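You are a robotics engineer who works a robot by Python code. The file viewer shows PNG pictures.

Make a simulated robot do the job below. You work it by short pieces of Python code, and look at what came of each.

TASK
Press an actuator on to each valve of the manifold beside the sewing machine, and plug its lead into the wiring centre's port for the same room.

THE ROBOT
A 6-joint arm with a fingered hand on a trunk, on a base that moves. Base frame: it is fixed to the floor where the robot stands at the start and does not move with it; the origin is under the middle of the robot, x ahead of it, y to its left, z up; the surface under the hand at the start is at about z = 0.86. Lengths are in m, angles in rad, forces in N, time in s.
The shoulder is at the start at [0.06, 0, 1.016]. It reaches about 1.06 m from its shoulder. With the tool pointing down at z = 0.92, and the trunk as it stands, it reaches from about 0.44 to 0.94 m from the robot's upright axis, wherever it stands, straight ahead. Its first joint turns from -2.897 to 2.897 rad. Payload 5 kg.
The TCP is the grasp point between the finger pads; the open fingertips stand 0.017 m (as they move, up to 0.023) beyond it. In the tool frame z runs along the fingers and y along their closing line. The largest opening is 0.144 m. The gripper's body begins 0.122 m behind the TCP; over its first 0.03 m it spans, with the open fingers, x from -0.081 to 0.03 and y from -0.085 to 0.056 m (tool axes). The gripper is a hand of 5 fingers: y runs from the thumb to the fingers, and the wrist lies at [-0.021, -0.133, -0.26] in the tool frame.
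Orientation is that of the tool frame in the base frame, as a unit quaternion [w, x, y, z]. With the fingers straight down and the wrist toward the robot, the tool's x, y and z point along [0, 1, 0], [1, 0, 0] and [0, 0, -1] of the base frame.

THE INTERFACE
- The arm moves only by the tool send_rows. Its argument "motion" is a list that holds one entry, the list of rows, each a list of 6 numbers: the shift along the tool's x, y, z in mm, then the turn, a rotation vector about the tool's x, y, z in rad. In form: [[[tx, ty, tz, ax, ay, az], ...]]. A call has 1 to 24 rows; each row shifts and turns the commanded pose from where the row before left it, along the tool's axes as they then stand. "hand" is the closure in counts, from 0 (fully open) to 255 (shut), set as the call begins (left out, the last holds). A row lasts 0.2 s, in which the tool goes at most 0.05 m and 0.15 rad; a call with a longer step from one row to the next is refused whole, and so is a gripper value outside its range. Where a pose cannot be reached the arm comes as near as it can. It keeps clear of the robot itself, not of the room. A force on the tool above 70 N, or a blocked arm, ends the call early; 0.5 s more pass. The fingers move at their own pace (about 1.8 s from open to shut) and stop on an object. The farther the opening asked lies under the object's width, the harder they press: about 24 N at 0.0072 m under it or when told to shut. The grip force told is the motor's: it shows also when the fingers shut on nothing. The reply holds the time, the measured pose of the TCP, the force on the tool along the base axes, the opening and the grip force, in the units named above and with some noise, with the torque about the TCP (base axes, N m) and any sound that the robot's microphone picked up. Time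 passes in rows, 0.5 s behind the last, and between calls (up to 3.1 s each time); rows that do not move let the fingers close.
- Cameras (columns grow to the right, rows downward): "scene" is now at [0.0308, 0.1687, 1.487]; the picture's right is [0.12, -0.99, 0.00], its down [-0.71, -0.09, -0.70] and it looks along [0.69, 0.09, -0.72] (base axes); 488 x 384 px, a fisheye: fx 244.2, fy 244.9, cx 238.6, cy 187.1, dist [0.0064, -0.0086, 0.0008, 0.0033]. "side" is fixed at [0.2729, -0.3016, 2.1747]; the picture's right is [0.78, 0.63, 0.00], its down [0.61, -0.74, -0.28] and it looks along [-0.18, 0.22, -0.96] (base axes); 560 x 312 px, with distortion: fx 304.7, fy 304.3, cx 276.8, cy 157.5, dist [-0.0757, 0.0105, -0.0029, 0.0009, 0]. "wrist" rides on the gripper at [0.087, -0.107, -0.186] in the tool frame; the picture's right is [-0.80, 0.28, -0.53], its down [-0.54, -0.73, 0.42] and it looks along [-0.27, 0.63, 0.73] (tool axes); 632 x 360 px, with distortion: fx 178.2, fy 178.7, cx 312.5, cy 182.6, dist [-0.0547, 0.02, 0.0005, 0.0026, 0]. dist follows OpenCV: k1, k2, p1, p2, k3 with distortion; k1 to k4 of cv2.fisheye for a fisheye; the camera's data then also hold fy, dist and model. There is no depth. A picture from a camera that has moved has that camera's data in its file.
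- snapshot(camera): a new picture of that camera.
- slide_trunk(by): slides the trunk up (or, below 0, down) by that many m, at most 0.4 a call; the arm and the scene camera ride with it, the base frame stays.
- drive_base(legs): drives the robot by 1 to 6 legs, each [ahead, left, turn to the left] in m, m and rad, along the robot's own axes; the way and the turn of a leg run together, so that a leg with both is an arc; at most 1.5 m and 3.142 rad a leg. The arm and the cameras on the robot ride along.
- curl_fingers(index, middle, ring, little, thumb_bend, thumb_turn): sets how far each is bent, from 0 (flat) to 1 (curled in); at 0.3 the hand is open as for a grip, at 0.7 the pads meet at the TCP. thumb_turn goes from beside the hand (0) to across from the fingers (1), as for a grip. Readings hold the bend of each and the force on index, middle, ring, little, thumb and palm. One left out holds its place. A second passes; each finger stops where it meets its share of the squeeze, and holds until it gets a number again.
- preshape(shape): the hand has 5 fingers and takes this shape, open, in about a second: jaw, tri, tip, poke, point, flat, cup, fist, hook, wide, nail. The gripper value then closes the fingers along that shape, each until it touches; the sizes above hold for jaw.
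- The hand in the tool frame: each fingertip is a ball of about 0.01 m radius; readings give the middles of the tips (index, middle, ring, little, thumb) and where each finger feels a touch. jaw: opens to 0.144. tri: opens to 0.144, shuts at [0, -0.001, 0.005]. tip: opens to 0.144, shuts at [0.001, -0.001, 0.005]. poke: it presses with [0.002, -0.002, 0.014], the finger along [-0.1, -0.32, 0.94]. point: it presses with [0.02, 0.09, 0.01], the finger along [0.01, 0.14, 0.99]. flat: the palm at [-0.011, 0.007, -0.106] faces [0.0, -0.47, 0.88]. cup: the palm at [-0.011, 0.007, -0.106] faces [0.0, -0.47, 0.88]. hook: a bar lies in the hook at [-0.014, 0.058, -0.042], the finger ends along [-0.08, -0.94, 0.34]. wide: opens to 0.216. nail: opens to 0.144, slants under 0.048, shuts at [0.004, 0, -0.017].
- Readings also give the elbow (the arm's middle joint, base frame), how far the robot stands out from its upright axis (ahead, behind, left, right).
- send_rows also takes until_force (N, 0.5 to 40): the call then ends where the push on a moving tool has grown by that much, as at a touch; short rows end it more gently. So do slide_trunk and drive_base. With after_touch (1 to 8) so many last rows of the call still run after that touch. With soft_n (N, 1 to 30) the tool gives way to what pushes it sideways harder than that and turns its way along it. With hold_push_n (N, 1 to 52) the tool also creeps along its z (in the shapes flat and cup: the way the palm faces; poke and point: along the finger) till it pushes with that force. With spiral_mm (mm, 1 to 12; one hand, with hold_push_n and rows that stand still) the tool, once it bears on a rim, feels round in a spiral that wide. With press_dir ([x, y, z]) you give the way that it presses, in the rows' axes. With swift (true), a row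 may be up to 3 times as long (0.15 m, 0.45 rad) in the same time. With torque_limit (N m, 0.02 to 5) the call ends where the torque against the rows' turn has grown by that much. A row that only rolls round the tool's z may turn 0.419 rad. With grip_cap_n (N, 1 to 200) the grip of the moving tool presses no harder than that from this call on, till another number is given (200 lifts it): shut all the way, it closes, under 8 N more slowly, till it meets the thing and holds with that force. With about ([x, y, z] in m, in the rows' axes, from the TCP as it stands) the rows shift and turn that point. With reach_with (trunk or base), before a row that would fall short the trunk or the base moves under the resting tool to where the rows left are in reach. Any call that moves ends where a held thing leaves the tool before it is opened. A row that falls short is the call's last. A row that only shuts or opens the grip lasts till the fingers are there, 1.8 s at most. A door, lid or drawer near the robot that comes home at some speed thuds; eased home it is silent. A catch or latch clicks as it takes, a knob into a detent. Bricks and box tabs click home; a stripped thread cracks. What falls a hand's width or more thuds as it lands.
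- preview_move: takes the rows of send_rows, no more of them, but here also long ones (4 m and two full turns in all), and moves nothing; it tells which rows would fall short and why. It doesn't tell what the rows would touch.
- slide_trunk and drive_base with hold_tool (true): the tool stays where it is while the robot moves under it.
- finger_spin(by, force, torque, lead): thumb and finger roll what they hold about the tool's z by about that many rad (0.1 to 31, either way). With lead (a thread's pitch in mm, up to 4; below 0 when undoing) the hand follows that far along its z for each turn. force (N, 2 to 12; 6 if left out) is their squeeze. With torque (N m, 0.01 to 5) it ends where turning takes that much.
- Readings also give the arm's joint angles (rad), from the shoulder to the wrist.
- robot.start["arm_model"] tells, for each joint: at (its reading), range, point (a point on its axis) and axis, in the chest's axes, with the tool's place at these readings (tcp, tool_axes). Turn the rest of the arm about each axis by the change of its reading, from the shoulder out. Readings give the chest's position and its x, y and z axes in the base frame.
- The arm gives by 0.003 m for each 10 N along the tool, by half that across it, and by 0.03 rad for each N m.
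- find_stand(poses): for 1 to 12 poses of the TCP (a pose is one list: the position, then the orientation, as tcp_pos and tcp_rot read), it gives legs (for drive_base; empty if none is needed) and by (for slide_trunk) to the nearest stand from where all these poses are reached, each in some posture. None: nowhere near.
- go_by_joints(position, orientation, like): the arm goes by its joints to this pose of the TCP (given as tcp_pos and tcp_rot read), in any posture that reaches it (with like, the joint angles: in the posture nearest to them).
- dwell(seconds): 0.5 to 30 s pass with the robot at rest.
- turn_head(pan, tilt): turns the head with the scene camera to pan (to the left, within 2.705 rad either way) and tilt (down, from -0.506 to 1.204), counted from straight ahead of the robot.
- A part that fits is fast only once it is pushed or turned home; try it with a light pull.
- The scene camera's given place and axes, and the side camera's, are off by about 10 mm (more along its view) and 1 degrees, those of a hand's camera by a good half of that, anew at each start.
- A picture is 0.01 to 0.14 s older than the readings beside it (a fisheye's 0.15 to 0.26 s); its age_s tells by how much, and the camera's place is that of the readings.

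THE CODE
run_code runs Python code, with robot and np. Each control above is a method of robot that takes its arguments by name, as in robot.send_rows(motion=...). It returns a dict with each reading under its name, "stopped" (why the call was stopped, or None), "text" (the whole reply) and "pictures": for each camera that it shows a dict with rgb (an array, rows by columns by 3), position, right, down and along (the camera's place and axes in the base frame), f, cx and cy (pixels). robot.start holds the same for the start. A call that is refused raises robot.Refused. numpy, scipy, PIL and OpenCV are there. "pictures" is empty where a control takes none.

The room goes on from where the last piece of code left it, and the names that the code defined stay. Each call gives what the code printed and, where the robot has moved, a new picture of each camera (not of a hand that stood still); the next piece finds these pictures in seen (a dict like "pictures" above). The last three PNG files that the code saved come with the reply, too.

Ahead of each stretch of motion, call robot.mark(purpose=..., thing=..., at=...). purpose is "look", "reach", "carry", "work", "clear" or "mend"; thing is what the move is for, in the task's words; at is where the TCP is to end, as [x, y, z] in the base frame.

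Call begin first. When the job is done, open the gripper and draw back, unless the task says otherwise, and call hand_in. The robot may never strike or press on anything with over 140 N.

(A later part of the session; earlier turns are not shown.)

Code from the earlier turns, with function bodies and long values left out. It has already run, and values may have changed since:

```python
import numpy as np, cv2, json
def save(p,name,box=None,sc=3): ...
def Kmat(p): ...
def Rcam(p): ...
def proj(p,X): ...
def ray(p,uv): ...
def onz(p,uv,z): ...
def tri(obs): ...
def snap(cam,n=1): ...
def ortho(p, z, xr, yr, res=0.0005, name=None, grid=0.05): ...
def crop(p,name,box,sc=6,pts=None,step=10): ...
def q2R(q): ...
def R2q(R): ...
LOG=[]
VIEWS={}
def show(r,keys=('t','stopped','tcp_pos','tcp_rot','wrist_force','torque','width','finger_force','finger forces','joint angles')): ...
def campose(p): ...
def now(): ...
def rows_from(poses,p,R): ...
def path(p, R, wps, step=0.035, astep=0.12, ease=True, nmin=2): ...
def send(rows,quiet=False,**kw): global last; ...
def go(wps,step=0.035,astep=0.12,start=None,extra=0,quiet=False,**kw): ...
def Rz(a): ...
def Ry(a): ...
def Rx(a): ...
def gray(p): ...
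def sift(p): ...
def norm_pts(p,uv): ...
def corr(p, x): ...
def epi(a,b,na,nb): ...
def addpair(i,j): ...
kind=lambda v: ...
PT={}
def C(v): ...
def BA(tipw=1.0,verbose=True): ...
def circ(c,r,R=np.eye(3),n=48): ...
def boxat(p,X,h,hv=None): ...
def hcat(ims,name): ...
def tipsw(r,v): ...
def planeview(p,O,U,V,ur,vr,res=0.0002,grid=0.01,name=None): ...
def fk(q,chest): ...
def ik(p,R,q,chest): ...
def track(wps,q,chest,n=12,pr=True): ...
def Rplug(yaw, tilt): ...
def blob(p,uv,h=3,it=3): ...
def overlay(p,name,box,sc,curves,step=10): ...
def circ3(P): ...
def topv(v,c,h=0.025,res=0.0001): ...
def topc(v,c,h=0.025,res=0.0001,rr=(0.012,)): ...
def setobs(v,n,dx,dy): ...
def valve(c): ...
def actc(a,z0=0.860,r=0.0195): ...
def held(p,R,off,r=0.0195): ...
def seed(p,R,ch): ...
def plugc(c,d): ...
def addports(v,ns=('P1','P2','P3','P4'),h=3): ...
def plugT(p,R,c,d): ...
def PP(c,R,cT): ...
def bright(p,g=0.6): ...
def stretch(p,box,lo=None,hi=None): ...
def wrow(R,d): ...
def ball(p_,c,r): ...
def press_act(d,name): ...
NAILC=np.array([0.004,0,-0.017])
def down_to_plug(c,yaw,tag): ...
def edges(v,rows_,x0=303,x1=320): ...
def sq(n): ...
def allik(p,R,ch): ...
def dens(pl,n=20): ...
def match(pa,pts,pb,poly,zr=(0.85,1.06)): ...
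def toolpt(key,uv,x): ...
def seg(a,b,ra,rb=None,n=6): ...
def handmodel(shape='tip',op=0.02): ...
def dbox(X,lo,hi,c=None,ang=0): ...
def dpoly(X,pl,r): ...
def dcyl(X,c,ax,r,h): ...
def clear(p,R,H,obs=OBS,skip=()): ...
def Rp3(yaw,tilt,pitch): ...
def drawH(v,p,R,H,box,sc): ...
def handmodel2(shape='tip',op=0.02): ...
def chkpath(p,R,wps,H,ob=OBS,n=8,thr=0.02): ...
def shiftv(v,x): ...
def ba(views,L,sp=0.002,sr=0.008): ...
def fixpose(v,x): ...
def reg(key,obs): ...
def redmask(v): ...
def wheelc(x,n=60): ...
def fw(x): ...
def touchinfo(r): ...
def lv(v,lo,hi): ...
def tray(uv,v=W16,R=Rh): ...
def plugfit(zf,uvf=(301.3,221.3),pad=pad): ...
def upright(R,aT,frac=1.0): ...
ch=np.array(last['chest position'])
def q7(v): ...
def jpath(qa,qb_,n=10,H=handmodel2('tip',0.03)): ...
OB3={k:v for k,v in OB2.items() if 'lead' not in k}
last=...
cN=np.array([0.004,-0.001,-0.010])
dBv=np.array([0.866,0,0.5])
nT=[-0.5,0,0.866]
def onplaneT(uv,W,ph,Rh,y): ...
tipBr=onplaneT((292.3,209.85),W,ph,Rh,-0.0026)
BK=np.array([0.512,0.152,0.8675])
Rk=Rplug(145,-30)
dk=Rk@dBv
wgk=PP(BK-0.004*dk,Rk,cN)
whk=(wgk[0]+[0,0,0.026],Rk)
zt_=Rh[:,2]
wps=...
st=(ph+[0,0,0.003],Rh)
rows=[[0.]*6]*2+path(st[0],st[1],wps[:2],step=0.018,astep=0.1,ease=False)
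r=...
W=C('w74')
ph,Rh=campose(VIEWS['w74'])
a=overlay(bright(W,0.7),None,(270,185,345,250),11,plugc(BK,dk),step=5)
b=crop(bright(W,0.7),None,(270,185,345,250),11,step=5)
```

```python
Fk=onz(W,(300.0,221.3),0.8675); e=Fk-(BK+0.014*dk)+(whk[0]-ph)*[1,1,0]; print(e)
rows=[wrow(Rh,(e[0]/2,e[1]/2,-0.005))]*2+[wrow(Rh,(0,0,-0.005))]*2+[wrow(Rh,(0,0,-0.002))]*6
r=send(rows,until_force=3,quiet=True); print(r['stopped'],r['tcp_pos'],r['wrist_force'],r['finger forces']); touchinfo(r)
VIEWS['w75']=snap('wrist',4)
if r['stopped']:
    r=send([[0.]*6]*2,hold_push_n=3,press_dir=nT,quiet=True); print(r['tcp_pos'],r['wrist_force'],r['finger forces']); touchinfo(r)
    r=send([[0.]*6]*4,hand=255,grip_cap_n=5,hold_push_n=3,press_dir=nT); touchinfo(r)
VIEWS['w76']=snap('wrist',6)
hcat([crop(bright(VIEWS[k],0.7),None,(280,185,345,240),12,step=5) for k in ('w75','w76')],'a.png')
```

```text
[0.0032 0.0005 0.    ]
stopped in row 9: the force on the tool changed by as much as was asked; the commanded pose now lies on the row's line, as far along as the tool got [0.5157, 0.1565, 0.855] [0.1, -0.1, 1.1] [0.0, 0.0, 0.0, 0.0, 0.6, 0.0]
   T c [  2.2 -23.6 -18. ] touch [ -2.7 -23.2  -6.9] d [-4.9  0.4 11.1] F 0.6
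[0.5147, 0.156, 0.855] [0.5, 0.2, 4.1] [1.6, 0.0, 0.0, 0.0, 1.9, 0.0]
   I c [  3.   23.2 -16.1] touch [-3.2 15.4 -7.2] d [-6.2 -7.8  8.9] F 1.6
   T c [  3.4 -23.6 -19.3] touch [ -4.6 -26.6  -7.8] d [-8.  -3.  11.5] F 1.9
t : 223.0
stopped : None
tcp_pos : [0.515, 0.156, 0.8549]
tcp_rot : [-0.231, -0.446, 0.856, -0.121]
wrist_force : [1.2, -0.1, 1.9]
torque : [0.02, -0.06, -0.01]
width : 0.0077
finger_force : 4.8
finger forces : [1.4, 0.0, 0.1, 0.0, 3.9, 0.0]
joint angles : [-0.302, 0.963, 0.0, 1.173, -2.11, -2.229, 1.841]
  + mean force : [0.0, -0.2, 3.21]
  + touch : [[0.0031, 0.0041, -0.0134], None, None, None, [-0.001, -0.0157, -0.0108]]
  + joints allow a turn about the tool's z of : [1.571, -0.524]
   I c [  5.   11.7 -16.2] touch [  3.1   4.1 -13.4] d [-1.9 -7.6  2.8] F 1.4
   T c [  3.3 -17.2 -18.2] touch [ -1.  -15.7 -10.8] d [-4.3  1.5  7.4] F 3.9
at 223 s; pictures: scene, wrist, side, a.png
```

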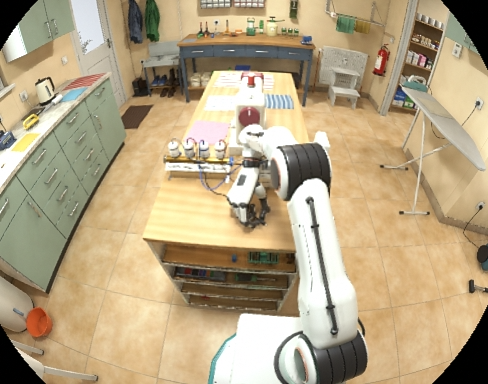

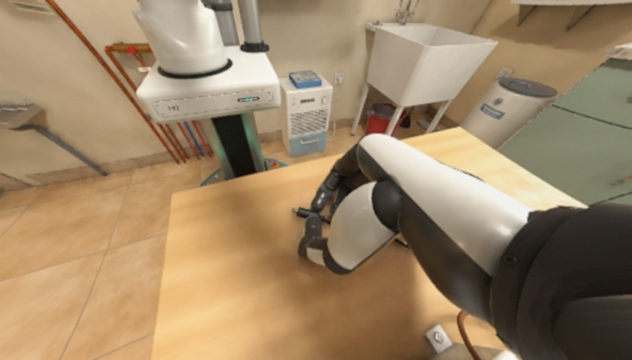

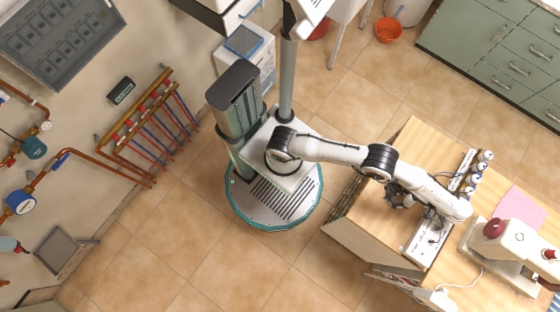

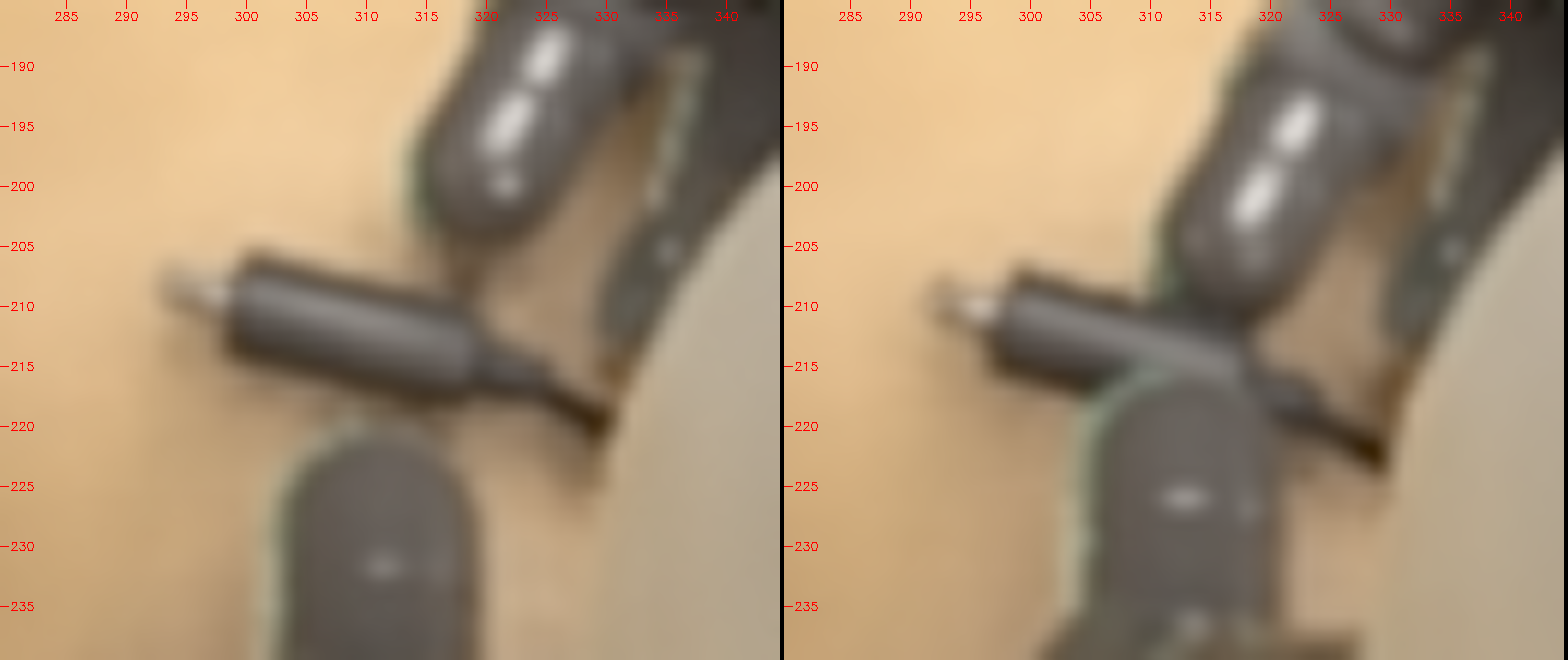

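```python
ph,Rh=campose(VIEWS['w76']); W=C('w76')
P_=[Rh.T@(onz(W,uv,0.8672)-ph) for uv in ((291.4,209.1),(297.8,211),(323.3,218.6))]; aK=P_[0]-P_[2]; aK/=np.linalg.norm(aK); print(np.round(P_,4),aK)
tipK=P_[0]
w4h=PP(PT['P4']+[-0.012,0.014,0.022],Rplug(112,59),tipK)
robot.mark(purpose='carry',thing='black HALL plug',at=[float(x) for x in PP(PT['P4']+[0,0,0.003],Rplug(112,60),tipK)[0].round(3)])
r=send([wrow(Rh,(0,0,0.008))]*3,hand=255,grip_cap_n=9,quiet=True); print(r['stopped'],r['width'],r['finger_force'],r['wrist_force']); touchinfo(r)
wps=[PP((0.56,0.14,0.935),Rplug(138,-8),NAILC),PP((0.665,0.08,0.978),Rplug(120,38),NAILC),w4h]
Hn=handmodel2('nail',0.008); Hn['plug']=seg((-0.008,-0.002,-0.018),tipK,0.0065,0.003)
st=(ph+[0,0,0.024],Rh)
chkpath(st[0],st[1],wps,Hn,OB3,thr=0.03); track(wps,np.array(last['joint angles']),ch)
if not r['stopped'] and r.get('touch') and r['touch'][0] is not None and r['touch'][4] is not None:
    r=go(wps,step=0.018,astep=0.105,start=st,extra=1,hand=255,grip_cap_n=14); touchinfo(r)
VIEWS['w77']=snap('wrist',8); VIEWS['sc77']=snap('scene',6); VIEWS['sd77']=snap('side',6)
W=C('w77'); ph,Rh=campose(VIEWS['w77'])
a=overlay(bright(W,0.6),None,(265,180,345,245),11,[PT['P4'][None],sq('P4'),(ph+Rh@tipK)[None]],step=5); b=crop(bright(W,0.7),None,(270,100,380,230),6,step=10); hcat([a,b],'a.png')
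hcat([crop(VIEWS['sc77'],None,(160,125,310,215),7,step=10),crop(VIEWS['sd77'],None,(405,140,505,265),6,step=10)],'b.png')
```

```text
[[ 0.0285 -0.0023  0.0038]
 [ 0.0208 -0.0024 -0.0008]
 [-0.0092 -0.0027 -0.0183]] [0.8633 0.0075 0.5047]
None 0.005 4.2 [-0.1, -1.0, 0.8]
   I c [  5.9  12.4 -15.4] touch [  3.3   3.4 -13. ] d [-2.6 -9.   2.4] F 3.3
   T c [  2.8 -16.7 -17.1] touch [  2.   -8.4 -14. ] d [-0.8  8.3  3.1] F 3.2
[0.561 0.141 0.918] {'table': (30, 'plug', np.float64(0.12))}
[0.677 0.087 0.967] {}
[0.746 0.052 0.964] {'wc': (19, 'plug', np.float64(1.0)), 'brplug': (24, 'itip', np.float64(1.0))}
[0.5611 0.1412 0.9176] [-0.15  0.72  1.34 -2.09 -1.98  1.49] sv 0.087 min 0.072 err 0.0000 
[0.6768 0.0868 0.9671] [ 0.18  0.49  1.66 -1.75 -1.45  0.59] sv 0.108 min 0.089 err 0.0000 
[0.7458 0.0515 0.9641] [ 0.27  0.58  1.73 -1.39 -1.36  0.08] sv 0.112 min 0.109 err 0.0000 
t : 228.6
stopped : None
tcp_pos : [0.7454, 0.0542, 0.9615]
tcp_rot : [0.482, -0.167, 0.855, 0.094]
wrist_force : [0.3, 0.4, -0.6]
torque : [-0.02, -0.03, -0.02]
width : 0.0039
finger_force : 6.2
finger forces : [5.5, 0.0, 0.0, 0.0, 5.3, 0.0]
joint angles : [0.272, 0.585, 0.0, 1.716, -1.396, -1.365, 0.093]
  + touch : [[0.0029, 0.0041, -0.0137], None, None, None, [0.0027, -0.0083, -0.0132]]
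  + joints allow a turn about the tool's z of : [4.189, -1.571]
   I c [  4.9  11.3 -15.7] touch [  2.9   4.1 -13.7] d [-2.  -7.2  2. ] F 5.5
   T c [  4.1 -16.2 -18.3] touch [  2.7  -8.3 -13.2] d [-1.4  7.9  5.1] F 5.3
at 229 s; pictures: scene, wrist, side, a.png, b.png
```

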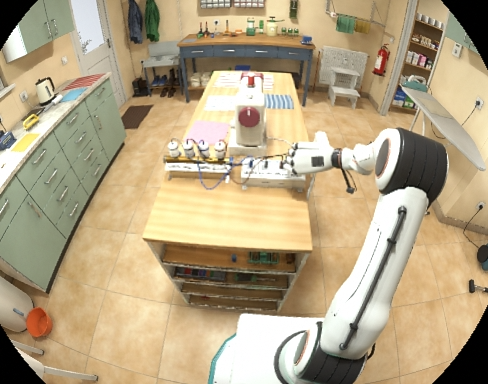

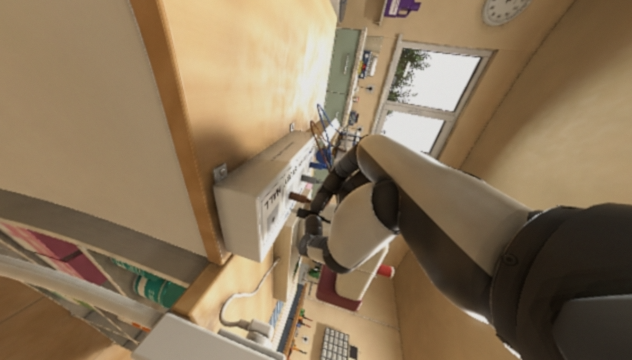

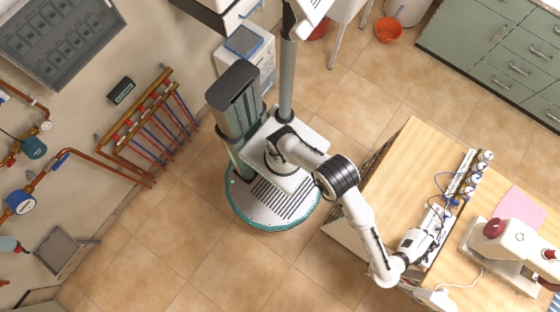

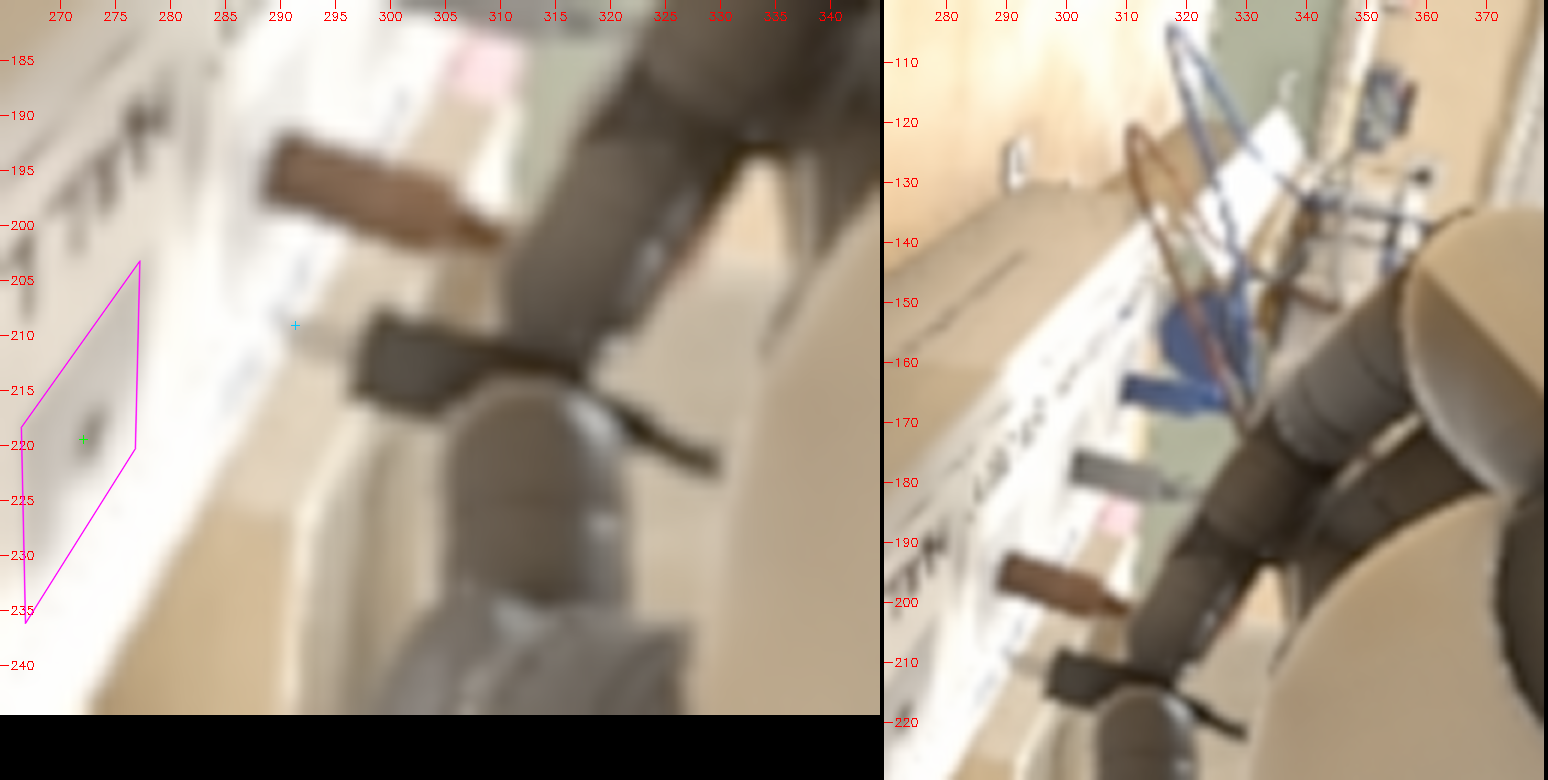

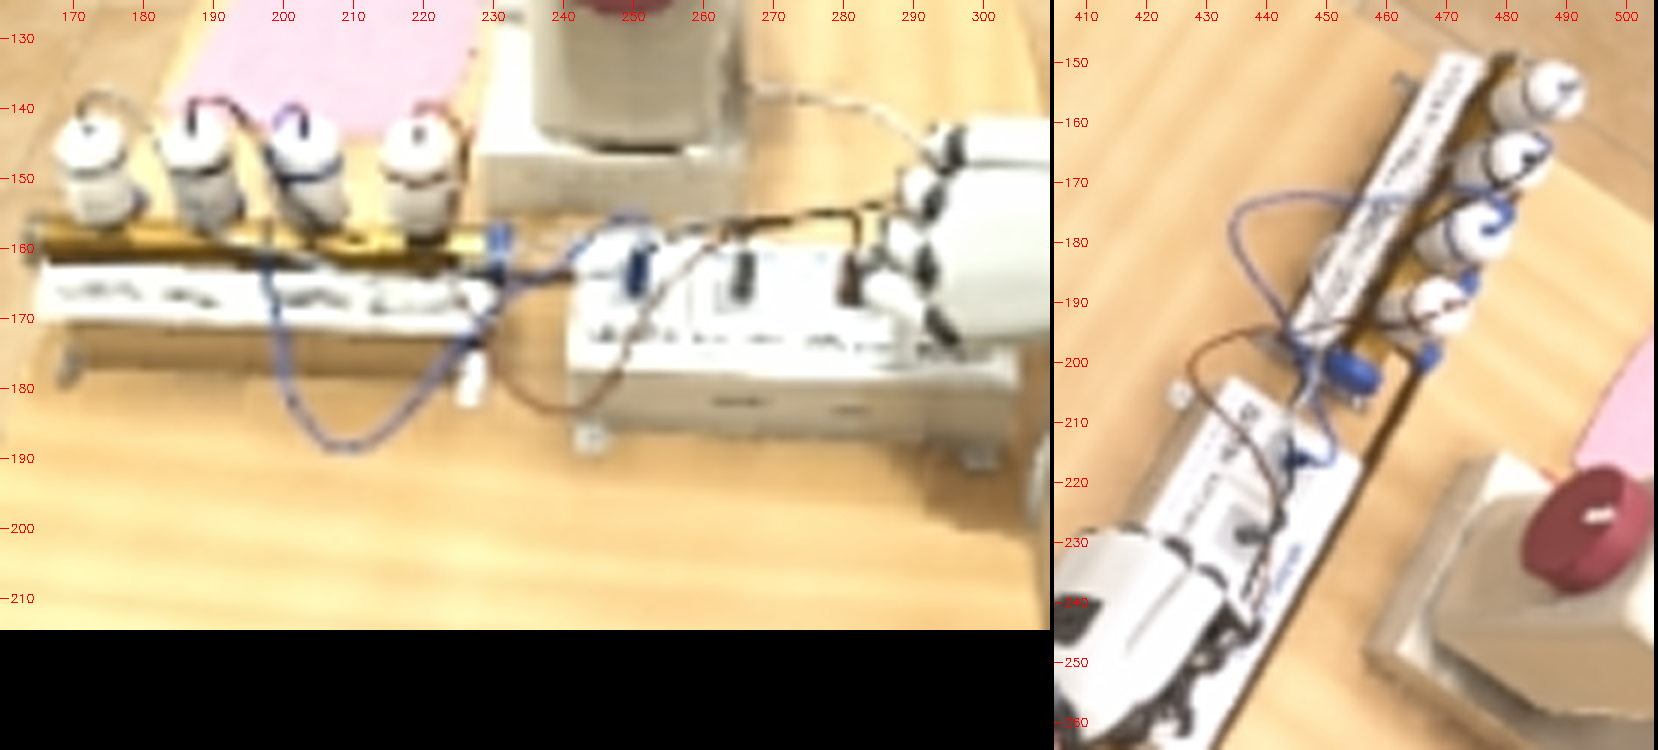

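```python
VIEWS['w77']=snap('wrist',24); W=C('w77'); ph,Rh=campose(VIEWS['w77'])
u4=blob(W,(273,219)); print(u4,[proj(W,PT[k])[0].round(1) for k in ('P4','Tr','Tl','P3','P2','P1')])
a=overlay(bright(W,0.8),None,(205,155,275,215),8,[PT['Tr'][None],PT['P4'][None]],step=5); b=overlay(bright(W,0.8),None,(275,115,335,200),8,[PT['Tl'][None],PT['P3'][None],PT['P2'][None],PT['P1'][None]],step=5); hcat([a,b],'a.png')
hcat([crop(lv(VIEWS['w77'],20,220),None,(284,200,328,226),18,step=2),crop(lv(VIEWS['w76'],20,220),None,(284,200,328,226),18,step=2)],'b.png')
```

```text
(272.31, 218.7) [array([272.1, 219.4]), array([220.4, 171.8]), array([291.3, 126.6]), array([288.7, 194.6]), array([300.3, 177.2]), array([308.9, 164.4])]
at 229 s; pictures: a.png, b.png
```

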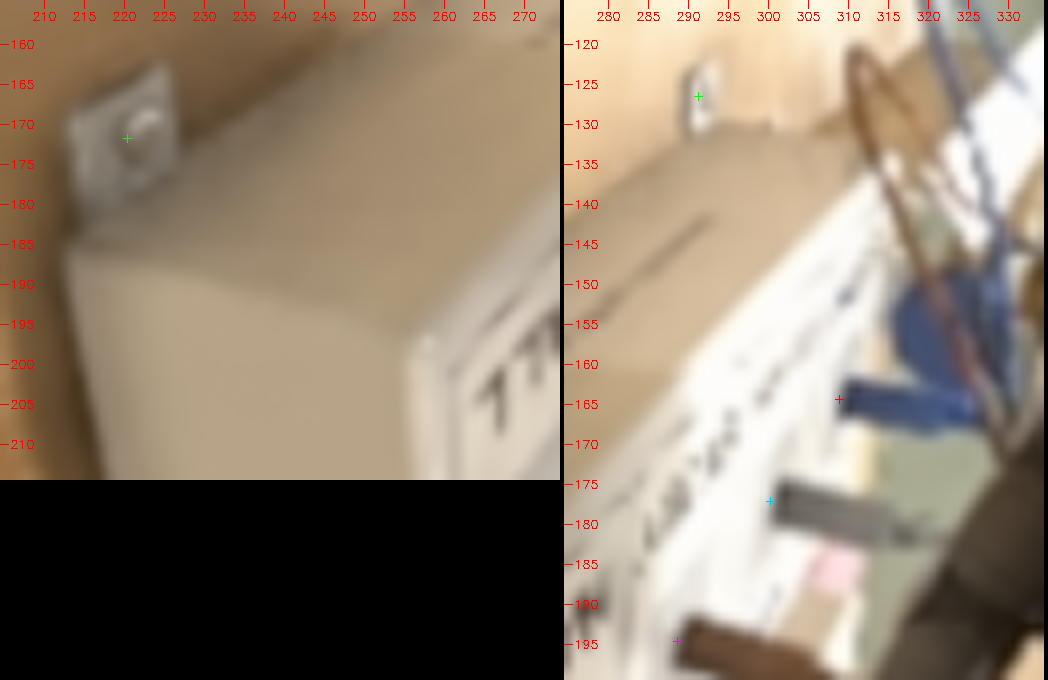

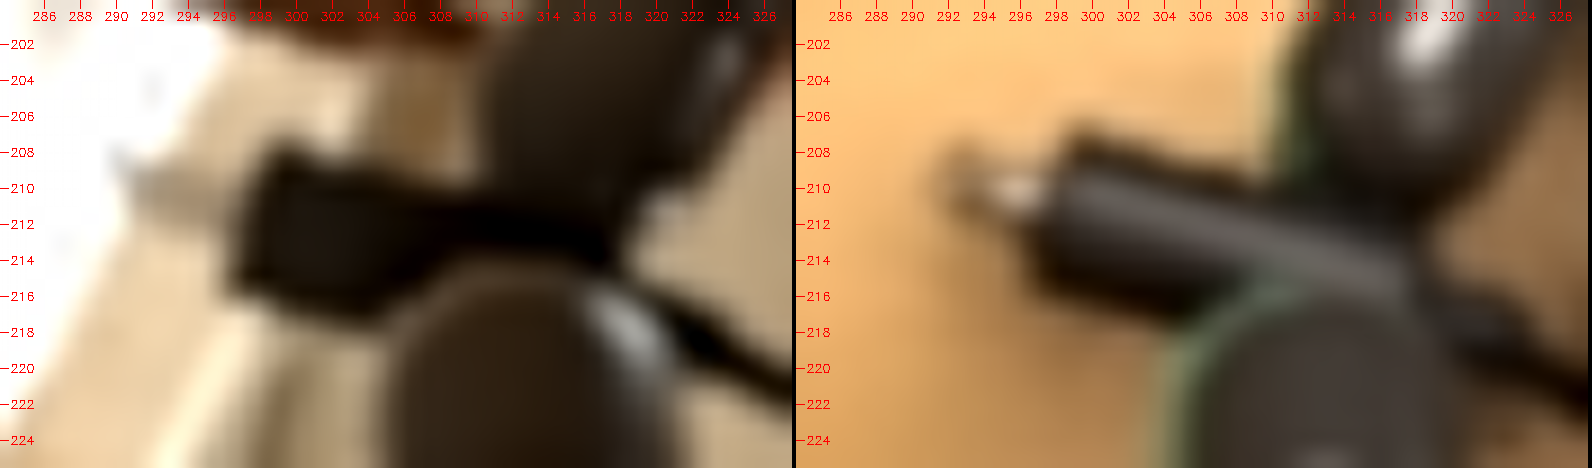

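```python
Wr,xr=reg('w77',[(PT['Tr'],(221.3,171.3)),(PT['Tl'],(291.9,126.3)),(PT['P4'],u4),(PT['P3'],(289.1,194.5)),(PT['P2'],(300.7,177.0)),(PT['P1'],(309.3,164.1))])
pc,Rc=fixpose(VIEWS['w77'],xr); print(pc,ph)
tipK=onplaneT((291.0,209.8),W,ph,Rh,-0.002); aK=np.array([0.863,-0.005,0.505]); print(tipK,Rc@aK,pc+Rc@tipK-PT['P4'])
R4=upright(Rc,aK); w4=PP(PT['P4']+[0,0,0.003],R4,tipK); w4m=PP(PT['P4']+[-0.002,0.002,0.011],R4,tipK)
robot.mark(purpose='work',thing='black plug into the HALL port',at=[float(x) for x in (w4[0]-[0,0,0.012]).round(3)])
r=go([w4m,w4],step=0.006,astep=0.03,start=(pc,Rc),extra=1,hand=255,grip_cap_n=14); touchinfo(r)
VIEWS['w78']=snap('wrist',24); VIEWS['sc78']=snap('scene',4); W=C('w78'); ph,Rh=campose(VIEWS['w78'])
print([proj(W,PT[k])[0].round(1) for k in ('P4','Tr','Tl','P3','P2','P1')])
a=overlay(lv(W,20,200),None,(282,198,312,224),24,[PT['P4'][None],(ph+Rh@tipK)[None]],step=2); b=crop(lv(W,20,200),None,(282,198,312,224),24,step=2); hcat([a,b],'a.png')
a=overlay(bright(W,0.8),None,(205,150,275,215),8,[PT['Tr'][None]],step=5); b=overlay(bright(W,0.8),None,(275,110,335,200),8,[PT['Tl'][None],PT['P3'][None],PT['P2'][None],PT['P1'][None]],step=5); hcat([a,b],'b.png')
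crop(VIEWS['sc78'],'c.png',(160,125,310,200),8,step=10);
```

```text
w77 [-0.1 -0.5 -0.  -2.6 -1.8 -1. ] [[-0.1, -0.0], [-0.1, 0.1], [0.2, 0.2], [-0.0, -0.2], [0.0, -0.1], [0.0, 0.1]]
[0.7452 0.0518 0.9622] [0.7451 0.0525 0.9624]
[ 0.0278 -0.002   0.0066] [-0.0131 -0.0088 -0.9998] [-0.0103  0.0156  0.0192]
t : 230.2
stopped : None
tcp_pos : [0.7559, 0.0369, 0.9464]
tcp_rot : [0.488, -0.165, 0.852, 0.098]
wrist_force : [-0.3, 0.5, -0.3]
torque : [0.03, -0.07, 0.0]
width : 0.0039
finger_force : 6.4
finger forces : [5.6, 0.0, 0.1, 0.0, 5.1, 0.0]
joint angles : [0.297, 0.648, 0.0, 1.672, -1.381, -1.391, 0.065]
  + touch : [[0.0025, 0.0039, -0.0126], None, None, None, [0.003, -0.0076, -0.0112]]
  + joints allow a turn about the tool's z of : [3.84, -1.571]
   I c [  4.9  11.3 -15.7] touch [  2.5   3.9 -12.6] d [-2.4 -7.4  3.1] F 5.6
   T c [  4.1 -16.2 -18.3] touch [  3.   -7.6 -11.2] d [-1.1  8.6  7.1] F 5.1
[array([288.3, 210.4]), array([241.9, 161.8]), array([301., 122.]), array([301.5, 187.6]), array([310.9, 171.5]), array([317.8, 159.6])]
at 230 s; pictures: scene, wrist, side, a.png, b.png, c.png
```

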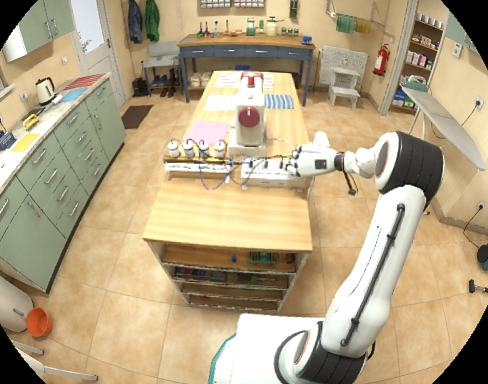

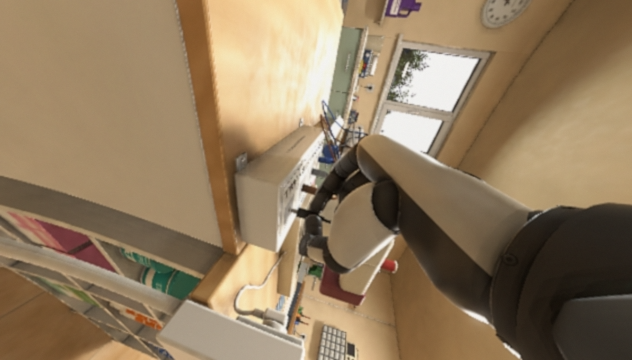

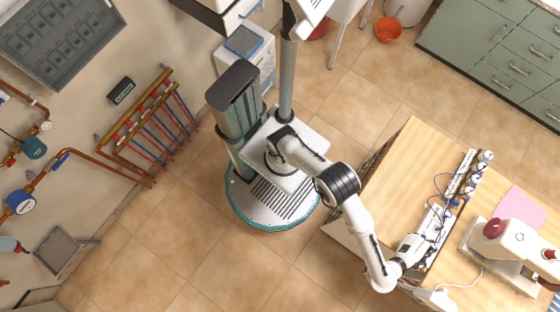

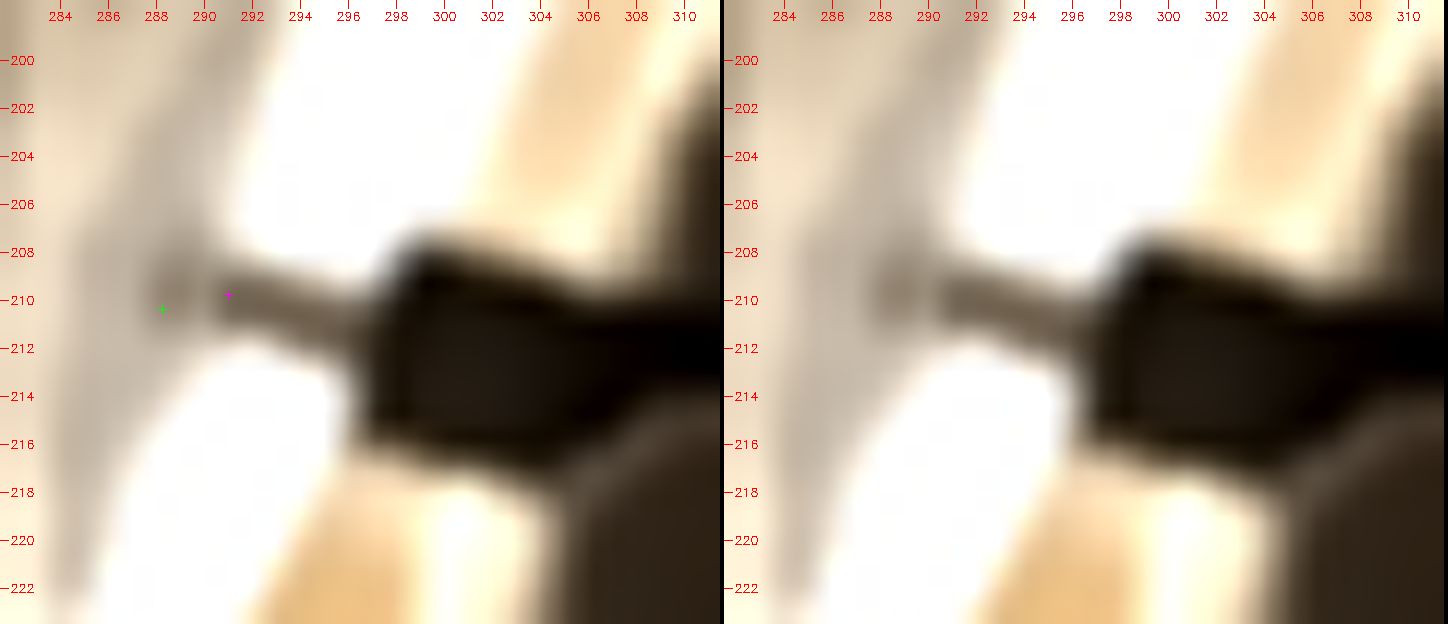

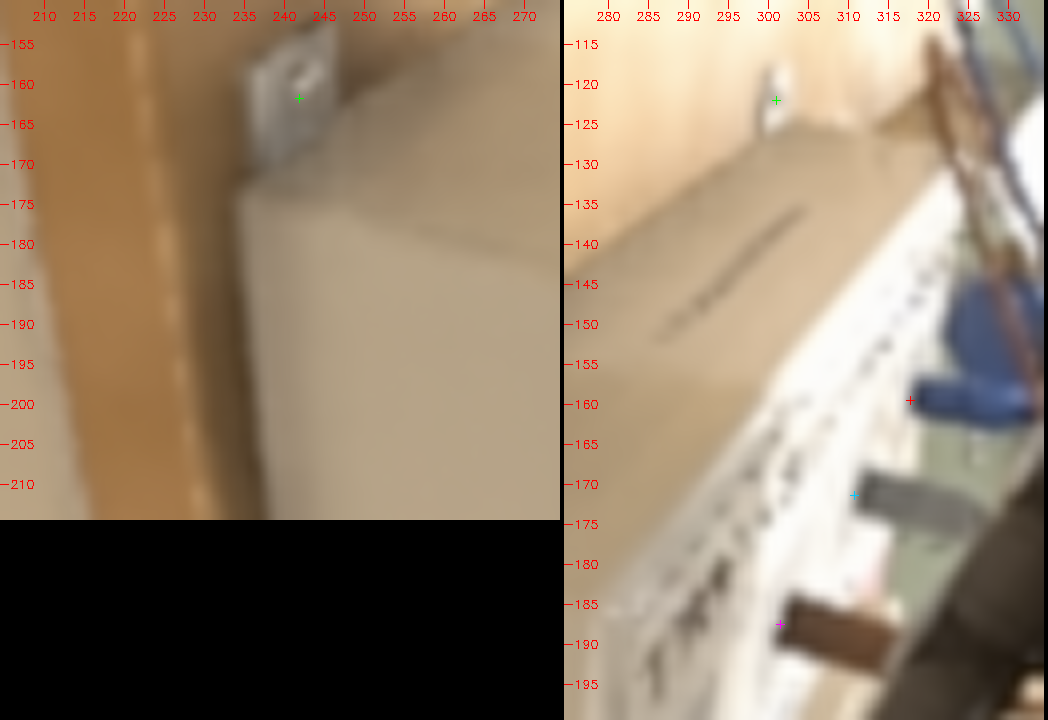

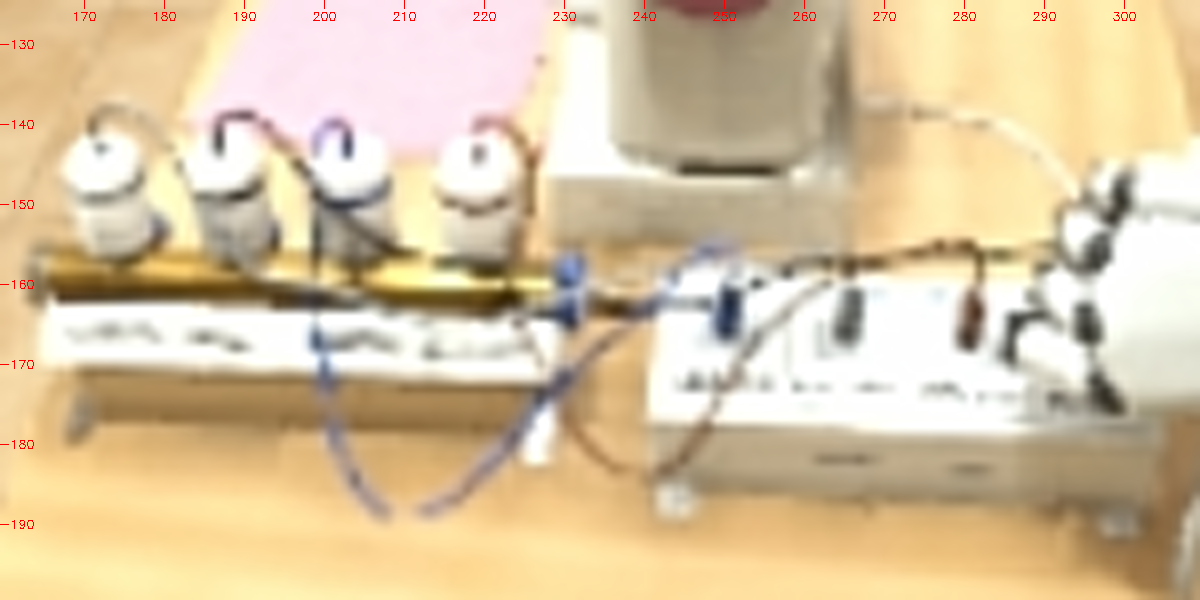

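```python
Wr,xr=reg('w78',[(PT['Tr'],(242.2,160.8)),(PT['Tl'],(301.2,121.5)),(PT['P4'],(288.6,209.7)),(PT['P3'],(301.7,187.2)),(PT['P2'],(311.2,171.1)),(PT['P1'],(318.1,159.2))])
pc,Rc=fixpose(VIEWS['w78'],xr); tipK=onplaneT((291.0,209.8),W,ph,Rh,-0.002); e=PT['P4']-(pc+Rc@tipK); print(e,pc)
rows=[wrow(Rc,(e[0],e[1],-0.0008))]+[wrow(Rc,(0,0,-0.0012))]*8
r=send(rows,until_force=4,hand=255,grip_cap_n=16); touchinfo(r)
VIEWS['w79']=snap('wrist',16)
hcat([crop(lv(VIEWS[k],20,200),None,(282,198,318,224),20,step=2) for k in ('w78','w79')],'a.png')
```

```text
w78 [ 0.6 -0.2 -0.1 -1.2 -1.  -0.8] [[0.0, 0.2], [0.1, 0.0], [-0.1, 0.1], [0.1, -0.2], [-0.1, -0.1], [-0.1, -0.0]]
[ 0.0002 -0.0012 -0.0031] [0.7549 0.0371 0.9462]
t : 231.9
stopped : stopped in row 6: the force on the tool changed by as much as was asked; the commanded pose now lies on the row's line, as far along as the tool got
tcp_pos : [0.7581, 0.0364, 0.9431]
tcp_rot : [0.488, -0.165, 0.852, 0.098]
wrist_force : [-0.2, -0.1, 1.1]
torque : [0.0, 0.03, 0.03]
width : 0.0036
finger_force : 9.9
finger forces : [8.9, 0.1, 0.0, 0.1, 8.4, 0.1]
joint angles : [0.298, 0.654, 0.0, 1.667, -1.381, -1.391, 0.063]
  + touch : [[0.0017, 0.0045, -0.0116], None, None, None, [0.0046, -0.0081, -0.0099]]
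  + joints allow a turn about the tool's z of : [3.84, -1.571]
  + stopped in row 6 : the force on the tool changed by as much as was asked; the commanded pose now lies on the row's line, as far along as the tool got
   I c [  4.2  11.  -14.5] touch [  1.7   4.5 -11.6] d [-2.5 -6.5  2.9] F 8.9
   T c [  2.7 -15.7 -18.7] touch [ 4.6 -8.1 -9.9] d [1.9 7.6 8.8] F 8.4
at 232 s; pictures: scene, wrist, side, a.png
```

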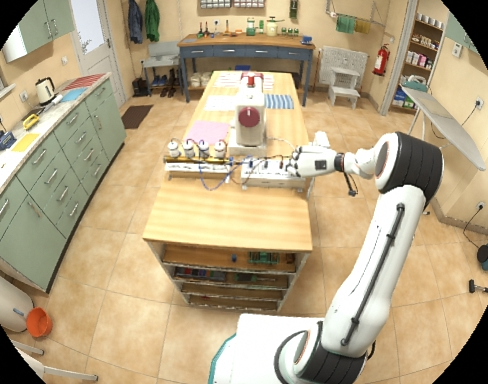

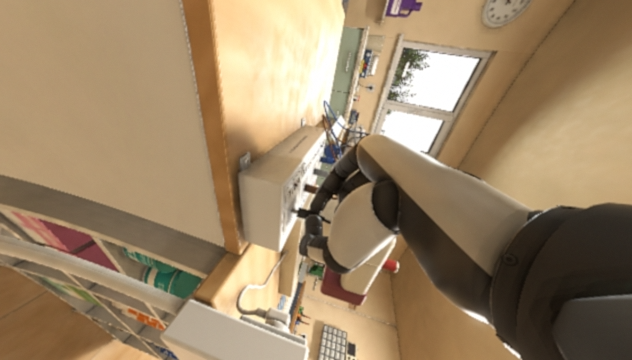

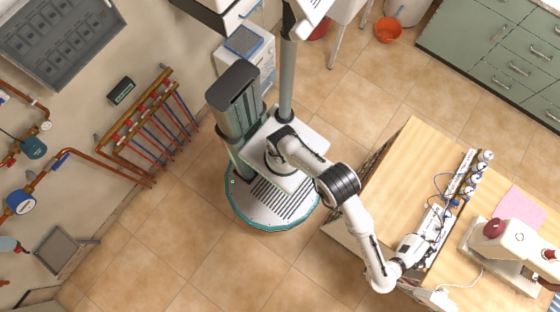

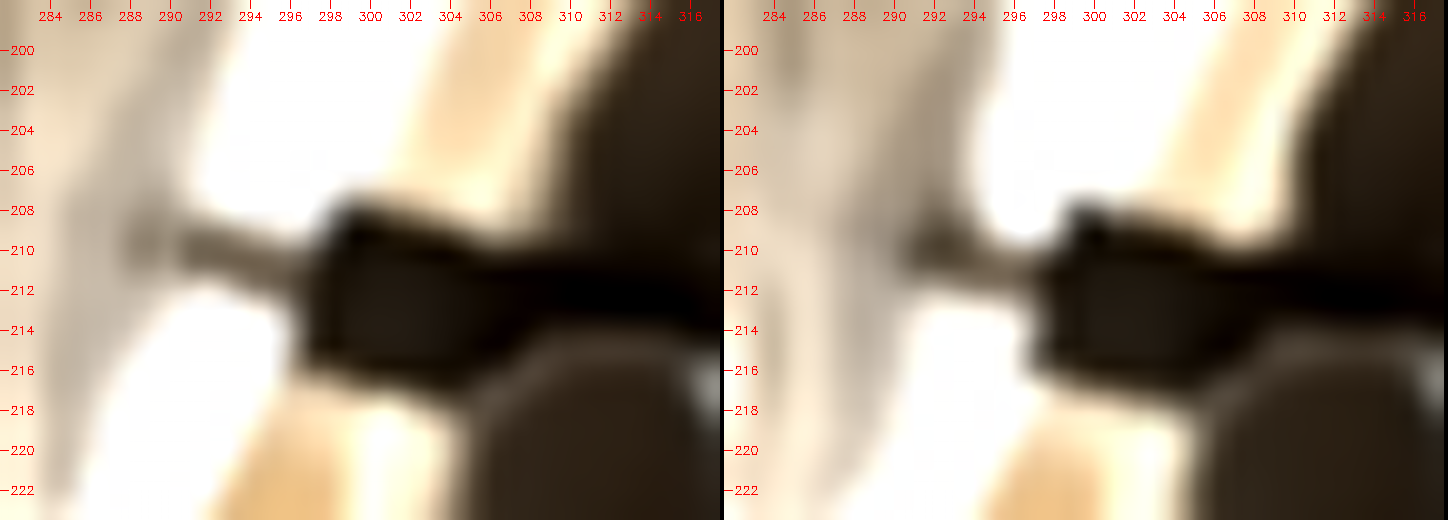

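```python
VIEWS['w79']=snap('wrist',40); W=C('w79'); ph,Rh=campose(VIEWS['w79'])
g=np.asarray(W['rgb']).mean(2); print(g[205:216,287:301].round().astype(int))
print(np.asarray(VIEWS['w78']['rgb']).mean(2)[205:216,285:299].round().astype(int))
ps=[];pp=[]
for i in range(12):
    rr=robot.snapshot(camera='wrist'); pp.append(campose(rr['pictures']['wrist'])[0]); ps.append(rr.get('tcp_pos',[np.nan]*3))
print(np.mean(pp,0),np.std(pp,0),np.mean(ps,0),np.std(ps,0))
for k in ('w68','w69','w70','w71','w72'):
    p_,R_=campose(VIEWS[k]); print(k,(p_+R_@tipBr-PT['P3']).round(4))
for k in ('w78','w79'):
    p_,R_=campose(VIEWS[k]); print(k,(p_+R_@tipK-PT['P4']).round(4))
for r_ in LOG:
    if 203<r_['t']<211 or r_['t']>230:
        tp_,P_=(tipBr,PT['P3']) if r_['t']<220 else (tipK,PT['P4'])
        pf,Rf=fk(np.array(r_['joint angles']),np.array(r_['chest position']))[:2]
        print(r_['t'],(np.array(r_['tcp_pos'])+q2R(r_['tcp_rot'])@tp_-P_).round(4),(pf+Rf@tp_-P_).round(4))
```

```text
[[165 156 142 129 124 123 135 177 224 246 248 246 247 243]
 [163 151 136 127 122 119 134 177 225 247 249 245 239 235]
 [158 143 130 125 118 109 127 168 219 246 246 224 189 185]
 [151 136 126 123 111  95 109 145 202 239 237 188 113  97]
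 [146 131 123 116  96  77  81 112 169 208 208 157  72  33]
 [152 137 127 111  82  67  68  85 114 132 124  89  43  28]
 [156 142 135 120  96  89  84  85  90  90  71  41  30  33]
 [159 145 141 137 136 143 133 119 114 105  76  40  33  36]
 [158 144 144 152 170 191 194 189 181 158 106  51  35  38]
 [159 144 146 160 187 216 233 239 232 193 123  56  35  39]
 [162 147 149 164 194 227 243 248 240 186 108  50  36  38]]
[[177 167 153 147 151 162 179 204 238 246 245 247 248 240]
 [172 160 150 147 148 159 184 211 240 246 246 247 243 228]
 [162 152 148 144 139 149 179 208 236 244 246 247 231 196]
 [152 146 144 135 127 135 155 178 202 218 228 232 206 145]
 [151 146 143 123 115 122 114 118 131 152 171 185 160  96]
 [153 149 144 120 112 119  94  89  92 101 111 117  96  53]
 [154 151 148 132 130 136 115 111 101  90  87  82  62  36]
 [153 152 151 148 153 166 174 182 156 124 107  83  52  34]
 [150 150 151 156 169 193 221 234 216 193 172 118  58  34]
 [148 150 154 164 187 217 241 249 248 242 220 146  64  34]
 [147 152 161 181 212 238 247 251 251 249 223 144  63  37]]
[0.7546 0.0364 0.9445] [0. 0. 0.] [nan nan nan] [nan nan nan]
w68 [-0.0017  0.0012  0.0037]
w69 [-0.0004  0.001  -0.0015]
w70 [ 0.0006  0.001  -0.0032]
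w71 [-0.0004  0.0005 -0.0096]
w72 [ 0.0011 -0.0002 -0.0071]
w78 [-0.001   0.0015  0.0032]
w79 [-0.0006  0.0005  0.0014]
203.7 [0.0013 0.0008 0.0021] [0.0007 0.0006 0.0055]
205.5 [ 0.003   0.0027 -0.0011] [0.0022 0.0012 0.0011]
207.0 [ 0.0025  0.0012 -0.0033] [ 0.0018 -0.0002 -0.0022]
209.2 [ 0.0019  0.0021 -0.0099] [ 0.0019 -0.     -0.0088]
210.5 [ 0.001   0.0003 -0.0074] [ 0.0025 -0.0003 -0.0048]
230.2 [0.0008 0.001  0.0033] [0.0001 0.0012 0.0042]
231.9 [ 0.003   0.0005 -0.    ] [0.0013 0.0002 0.0024]
at 232 s; pictures: none, as the robot has not moved
```

```python
r=send([wrow(Rh,(0,0,-0.001))]*3+[[0.]*6]*6,hand=255,grip_cap_n=16); touchinfo(r)
VIEWS['w80']=snap('wrist',24)
pf,Rf=fk(np.array(r['joint angles']),np.array(r['chest position']))[:2]; print((pf+Rf@tipK-PT['P4']).round(4))
hcat([crop(lv(VIEWS[k],20,200),None,(282,198,318,224),20,step=2) for k in ('w79','w80')],'a.png')
```

```text
t : 233.8
stopped : None
tcp_pos : [0.7564, 0.0361, 0.9418]
tcp_rot : [0.489, -0.166, 0.851, 0.097]
wrist_force : [0.6, 0.9, 6.4]
torque : [-0.04, 0.09, -0.01]
width : 0.0031
finger_force : 16.3
finger forces : [15.4, 0.0, 0.1, 0.0, 13.5, 0.0]
joint angles : [0.298, 0.656, 0.0, 1.667, -1.379, -1.389, 0.056]
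  + mean force : [0.91, 0.9, 6.9]
  + touch : [[0.0021, 0.0034, -0.0111], None, None, None, [0.0024, -0.0083, -0.0092]]
  + joints allow a turn about the tool's z of : [3.84, -1.571]
   I c [  4.2  11.  -14.5] touch [  2.1   3.4 -11.1] d [-2.1 -7.6  3.4] F 15.4
   T c [  3.4 -15.2 -17.9] touch [ 2.4 -8.3 -9.2] d [-1.   6.9  8.7] F 13.5
[ 0.0017 -0.0001  0.0017]
at 234 s; pictures: scene, wrist, side, a.png
```

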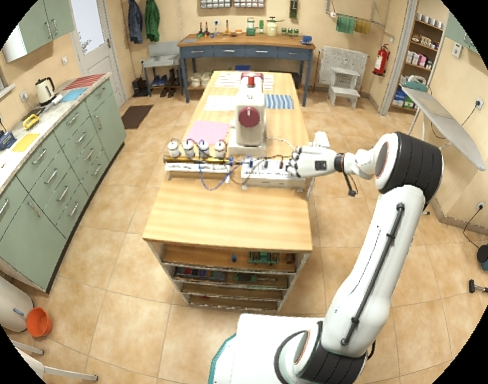

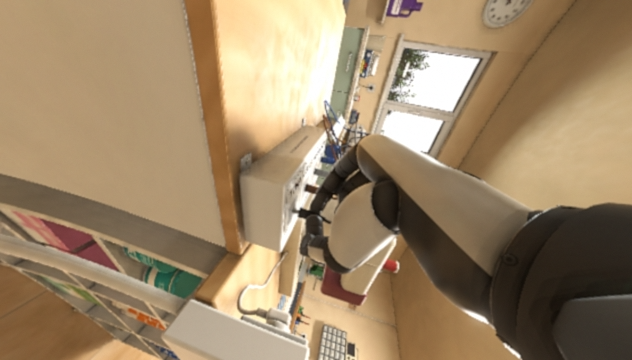

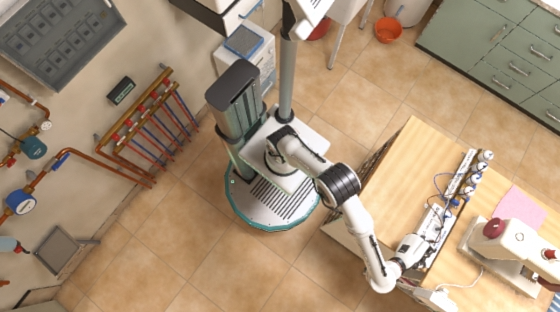

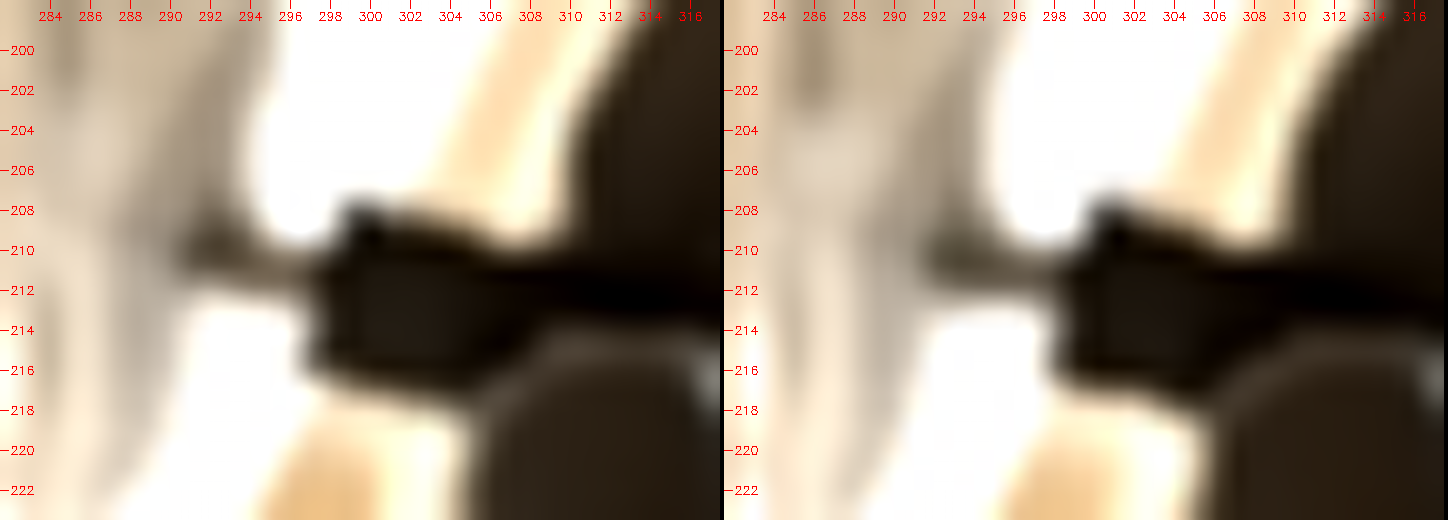

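```python
rows=[wrow(Rh,(0.0003,0.0005,0.0022)),wrow(Rh,(0.0005,0.0007,0.0003)),wrow(Rh,(0,0,-0.0012)),wrow(Rh,(0,0,-0.0012))]+[[0.]*6]*4
r=send(rows,hand=255,grip_cap_n=16); touchinfo(r)
VIEWS['w81']=snap('wrist',24)
pf,Rf=fk(np.array(r['joint angles']),np.array(r['chest position']))[:2]; print((pf+Rf@tipK-PT['P4']).round(4))
hcat([crop(lv(VIEWS[k],20,200),None,(282,198,318,224),20,step=2) for k in ('w80','w81')],'a.png')
```

```text
t : 235.5
stopped : None
tcp_pos : [0.7576, 0.0375, 0.9417]
tcp_rot : [0.488, -0.166, 0.851, 0.097]
wrist_force : [0.7, 0.3, 4.8]
torque : [-0.08, 0.01, 0.02]
width : 0.0039
finger_force : 15.7
finger forces : [13.8, 0.1, 0.0, 0.0, 13.7, 0.0]
joint angles : [0.297, 0.658, 0.0, 1.667, -1.379, -1.388, 0.058]
  + mean force : [0.62, -0.13, 4.37]
  + touch : [[0.0011, 0.004, -0.0099], None, None, None, [0.0035, -0.0085, -0.0091]]
  + joints allow a turn about the tool's z of : [3.84, -1.571]
   I c [  5.8  10.7 -16.1] touch [ 1.1  4.  -9.9] d [-4.7 -6.7  6.2] F 13.8
   T c [  3.6 -15.1 -18.4] touch [ 3.5 -8.5 -9.1] d [-0.1  6.6  9.3] F 13.7
[0.0016 0.0006 0.0002]
at 236 s; pictures: scene, wrist, side, a.png
```

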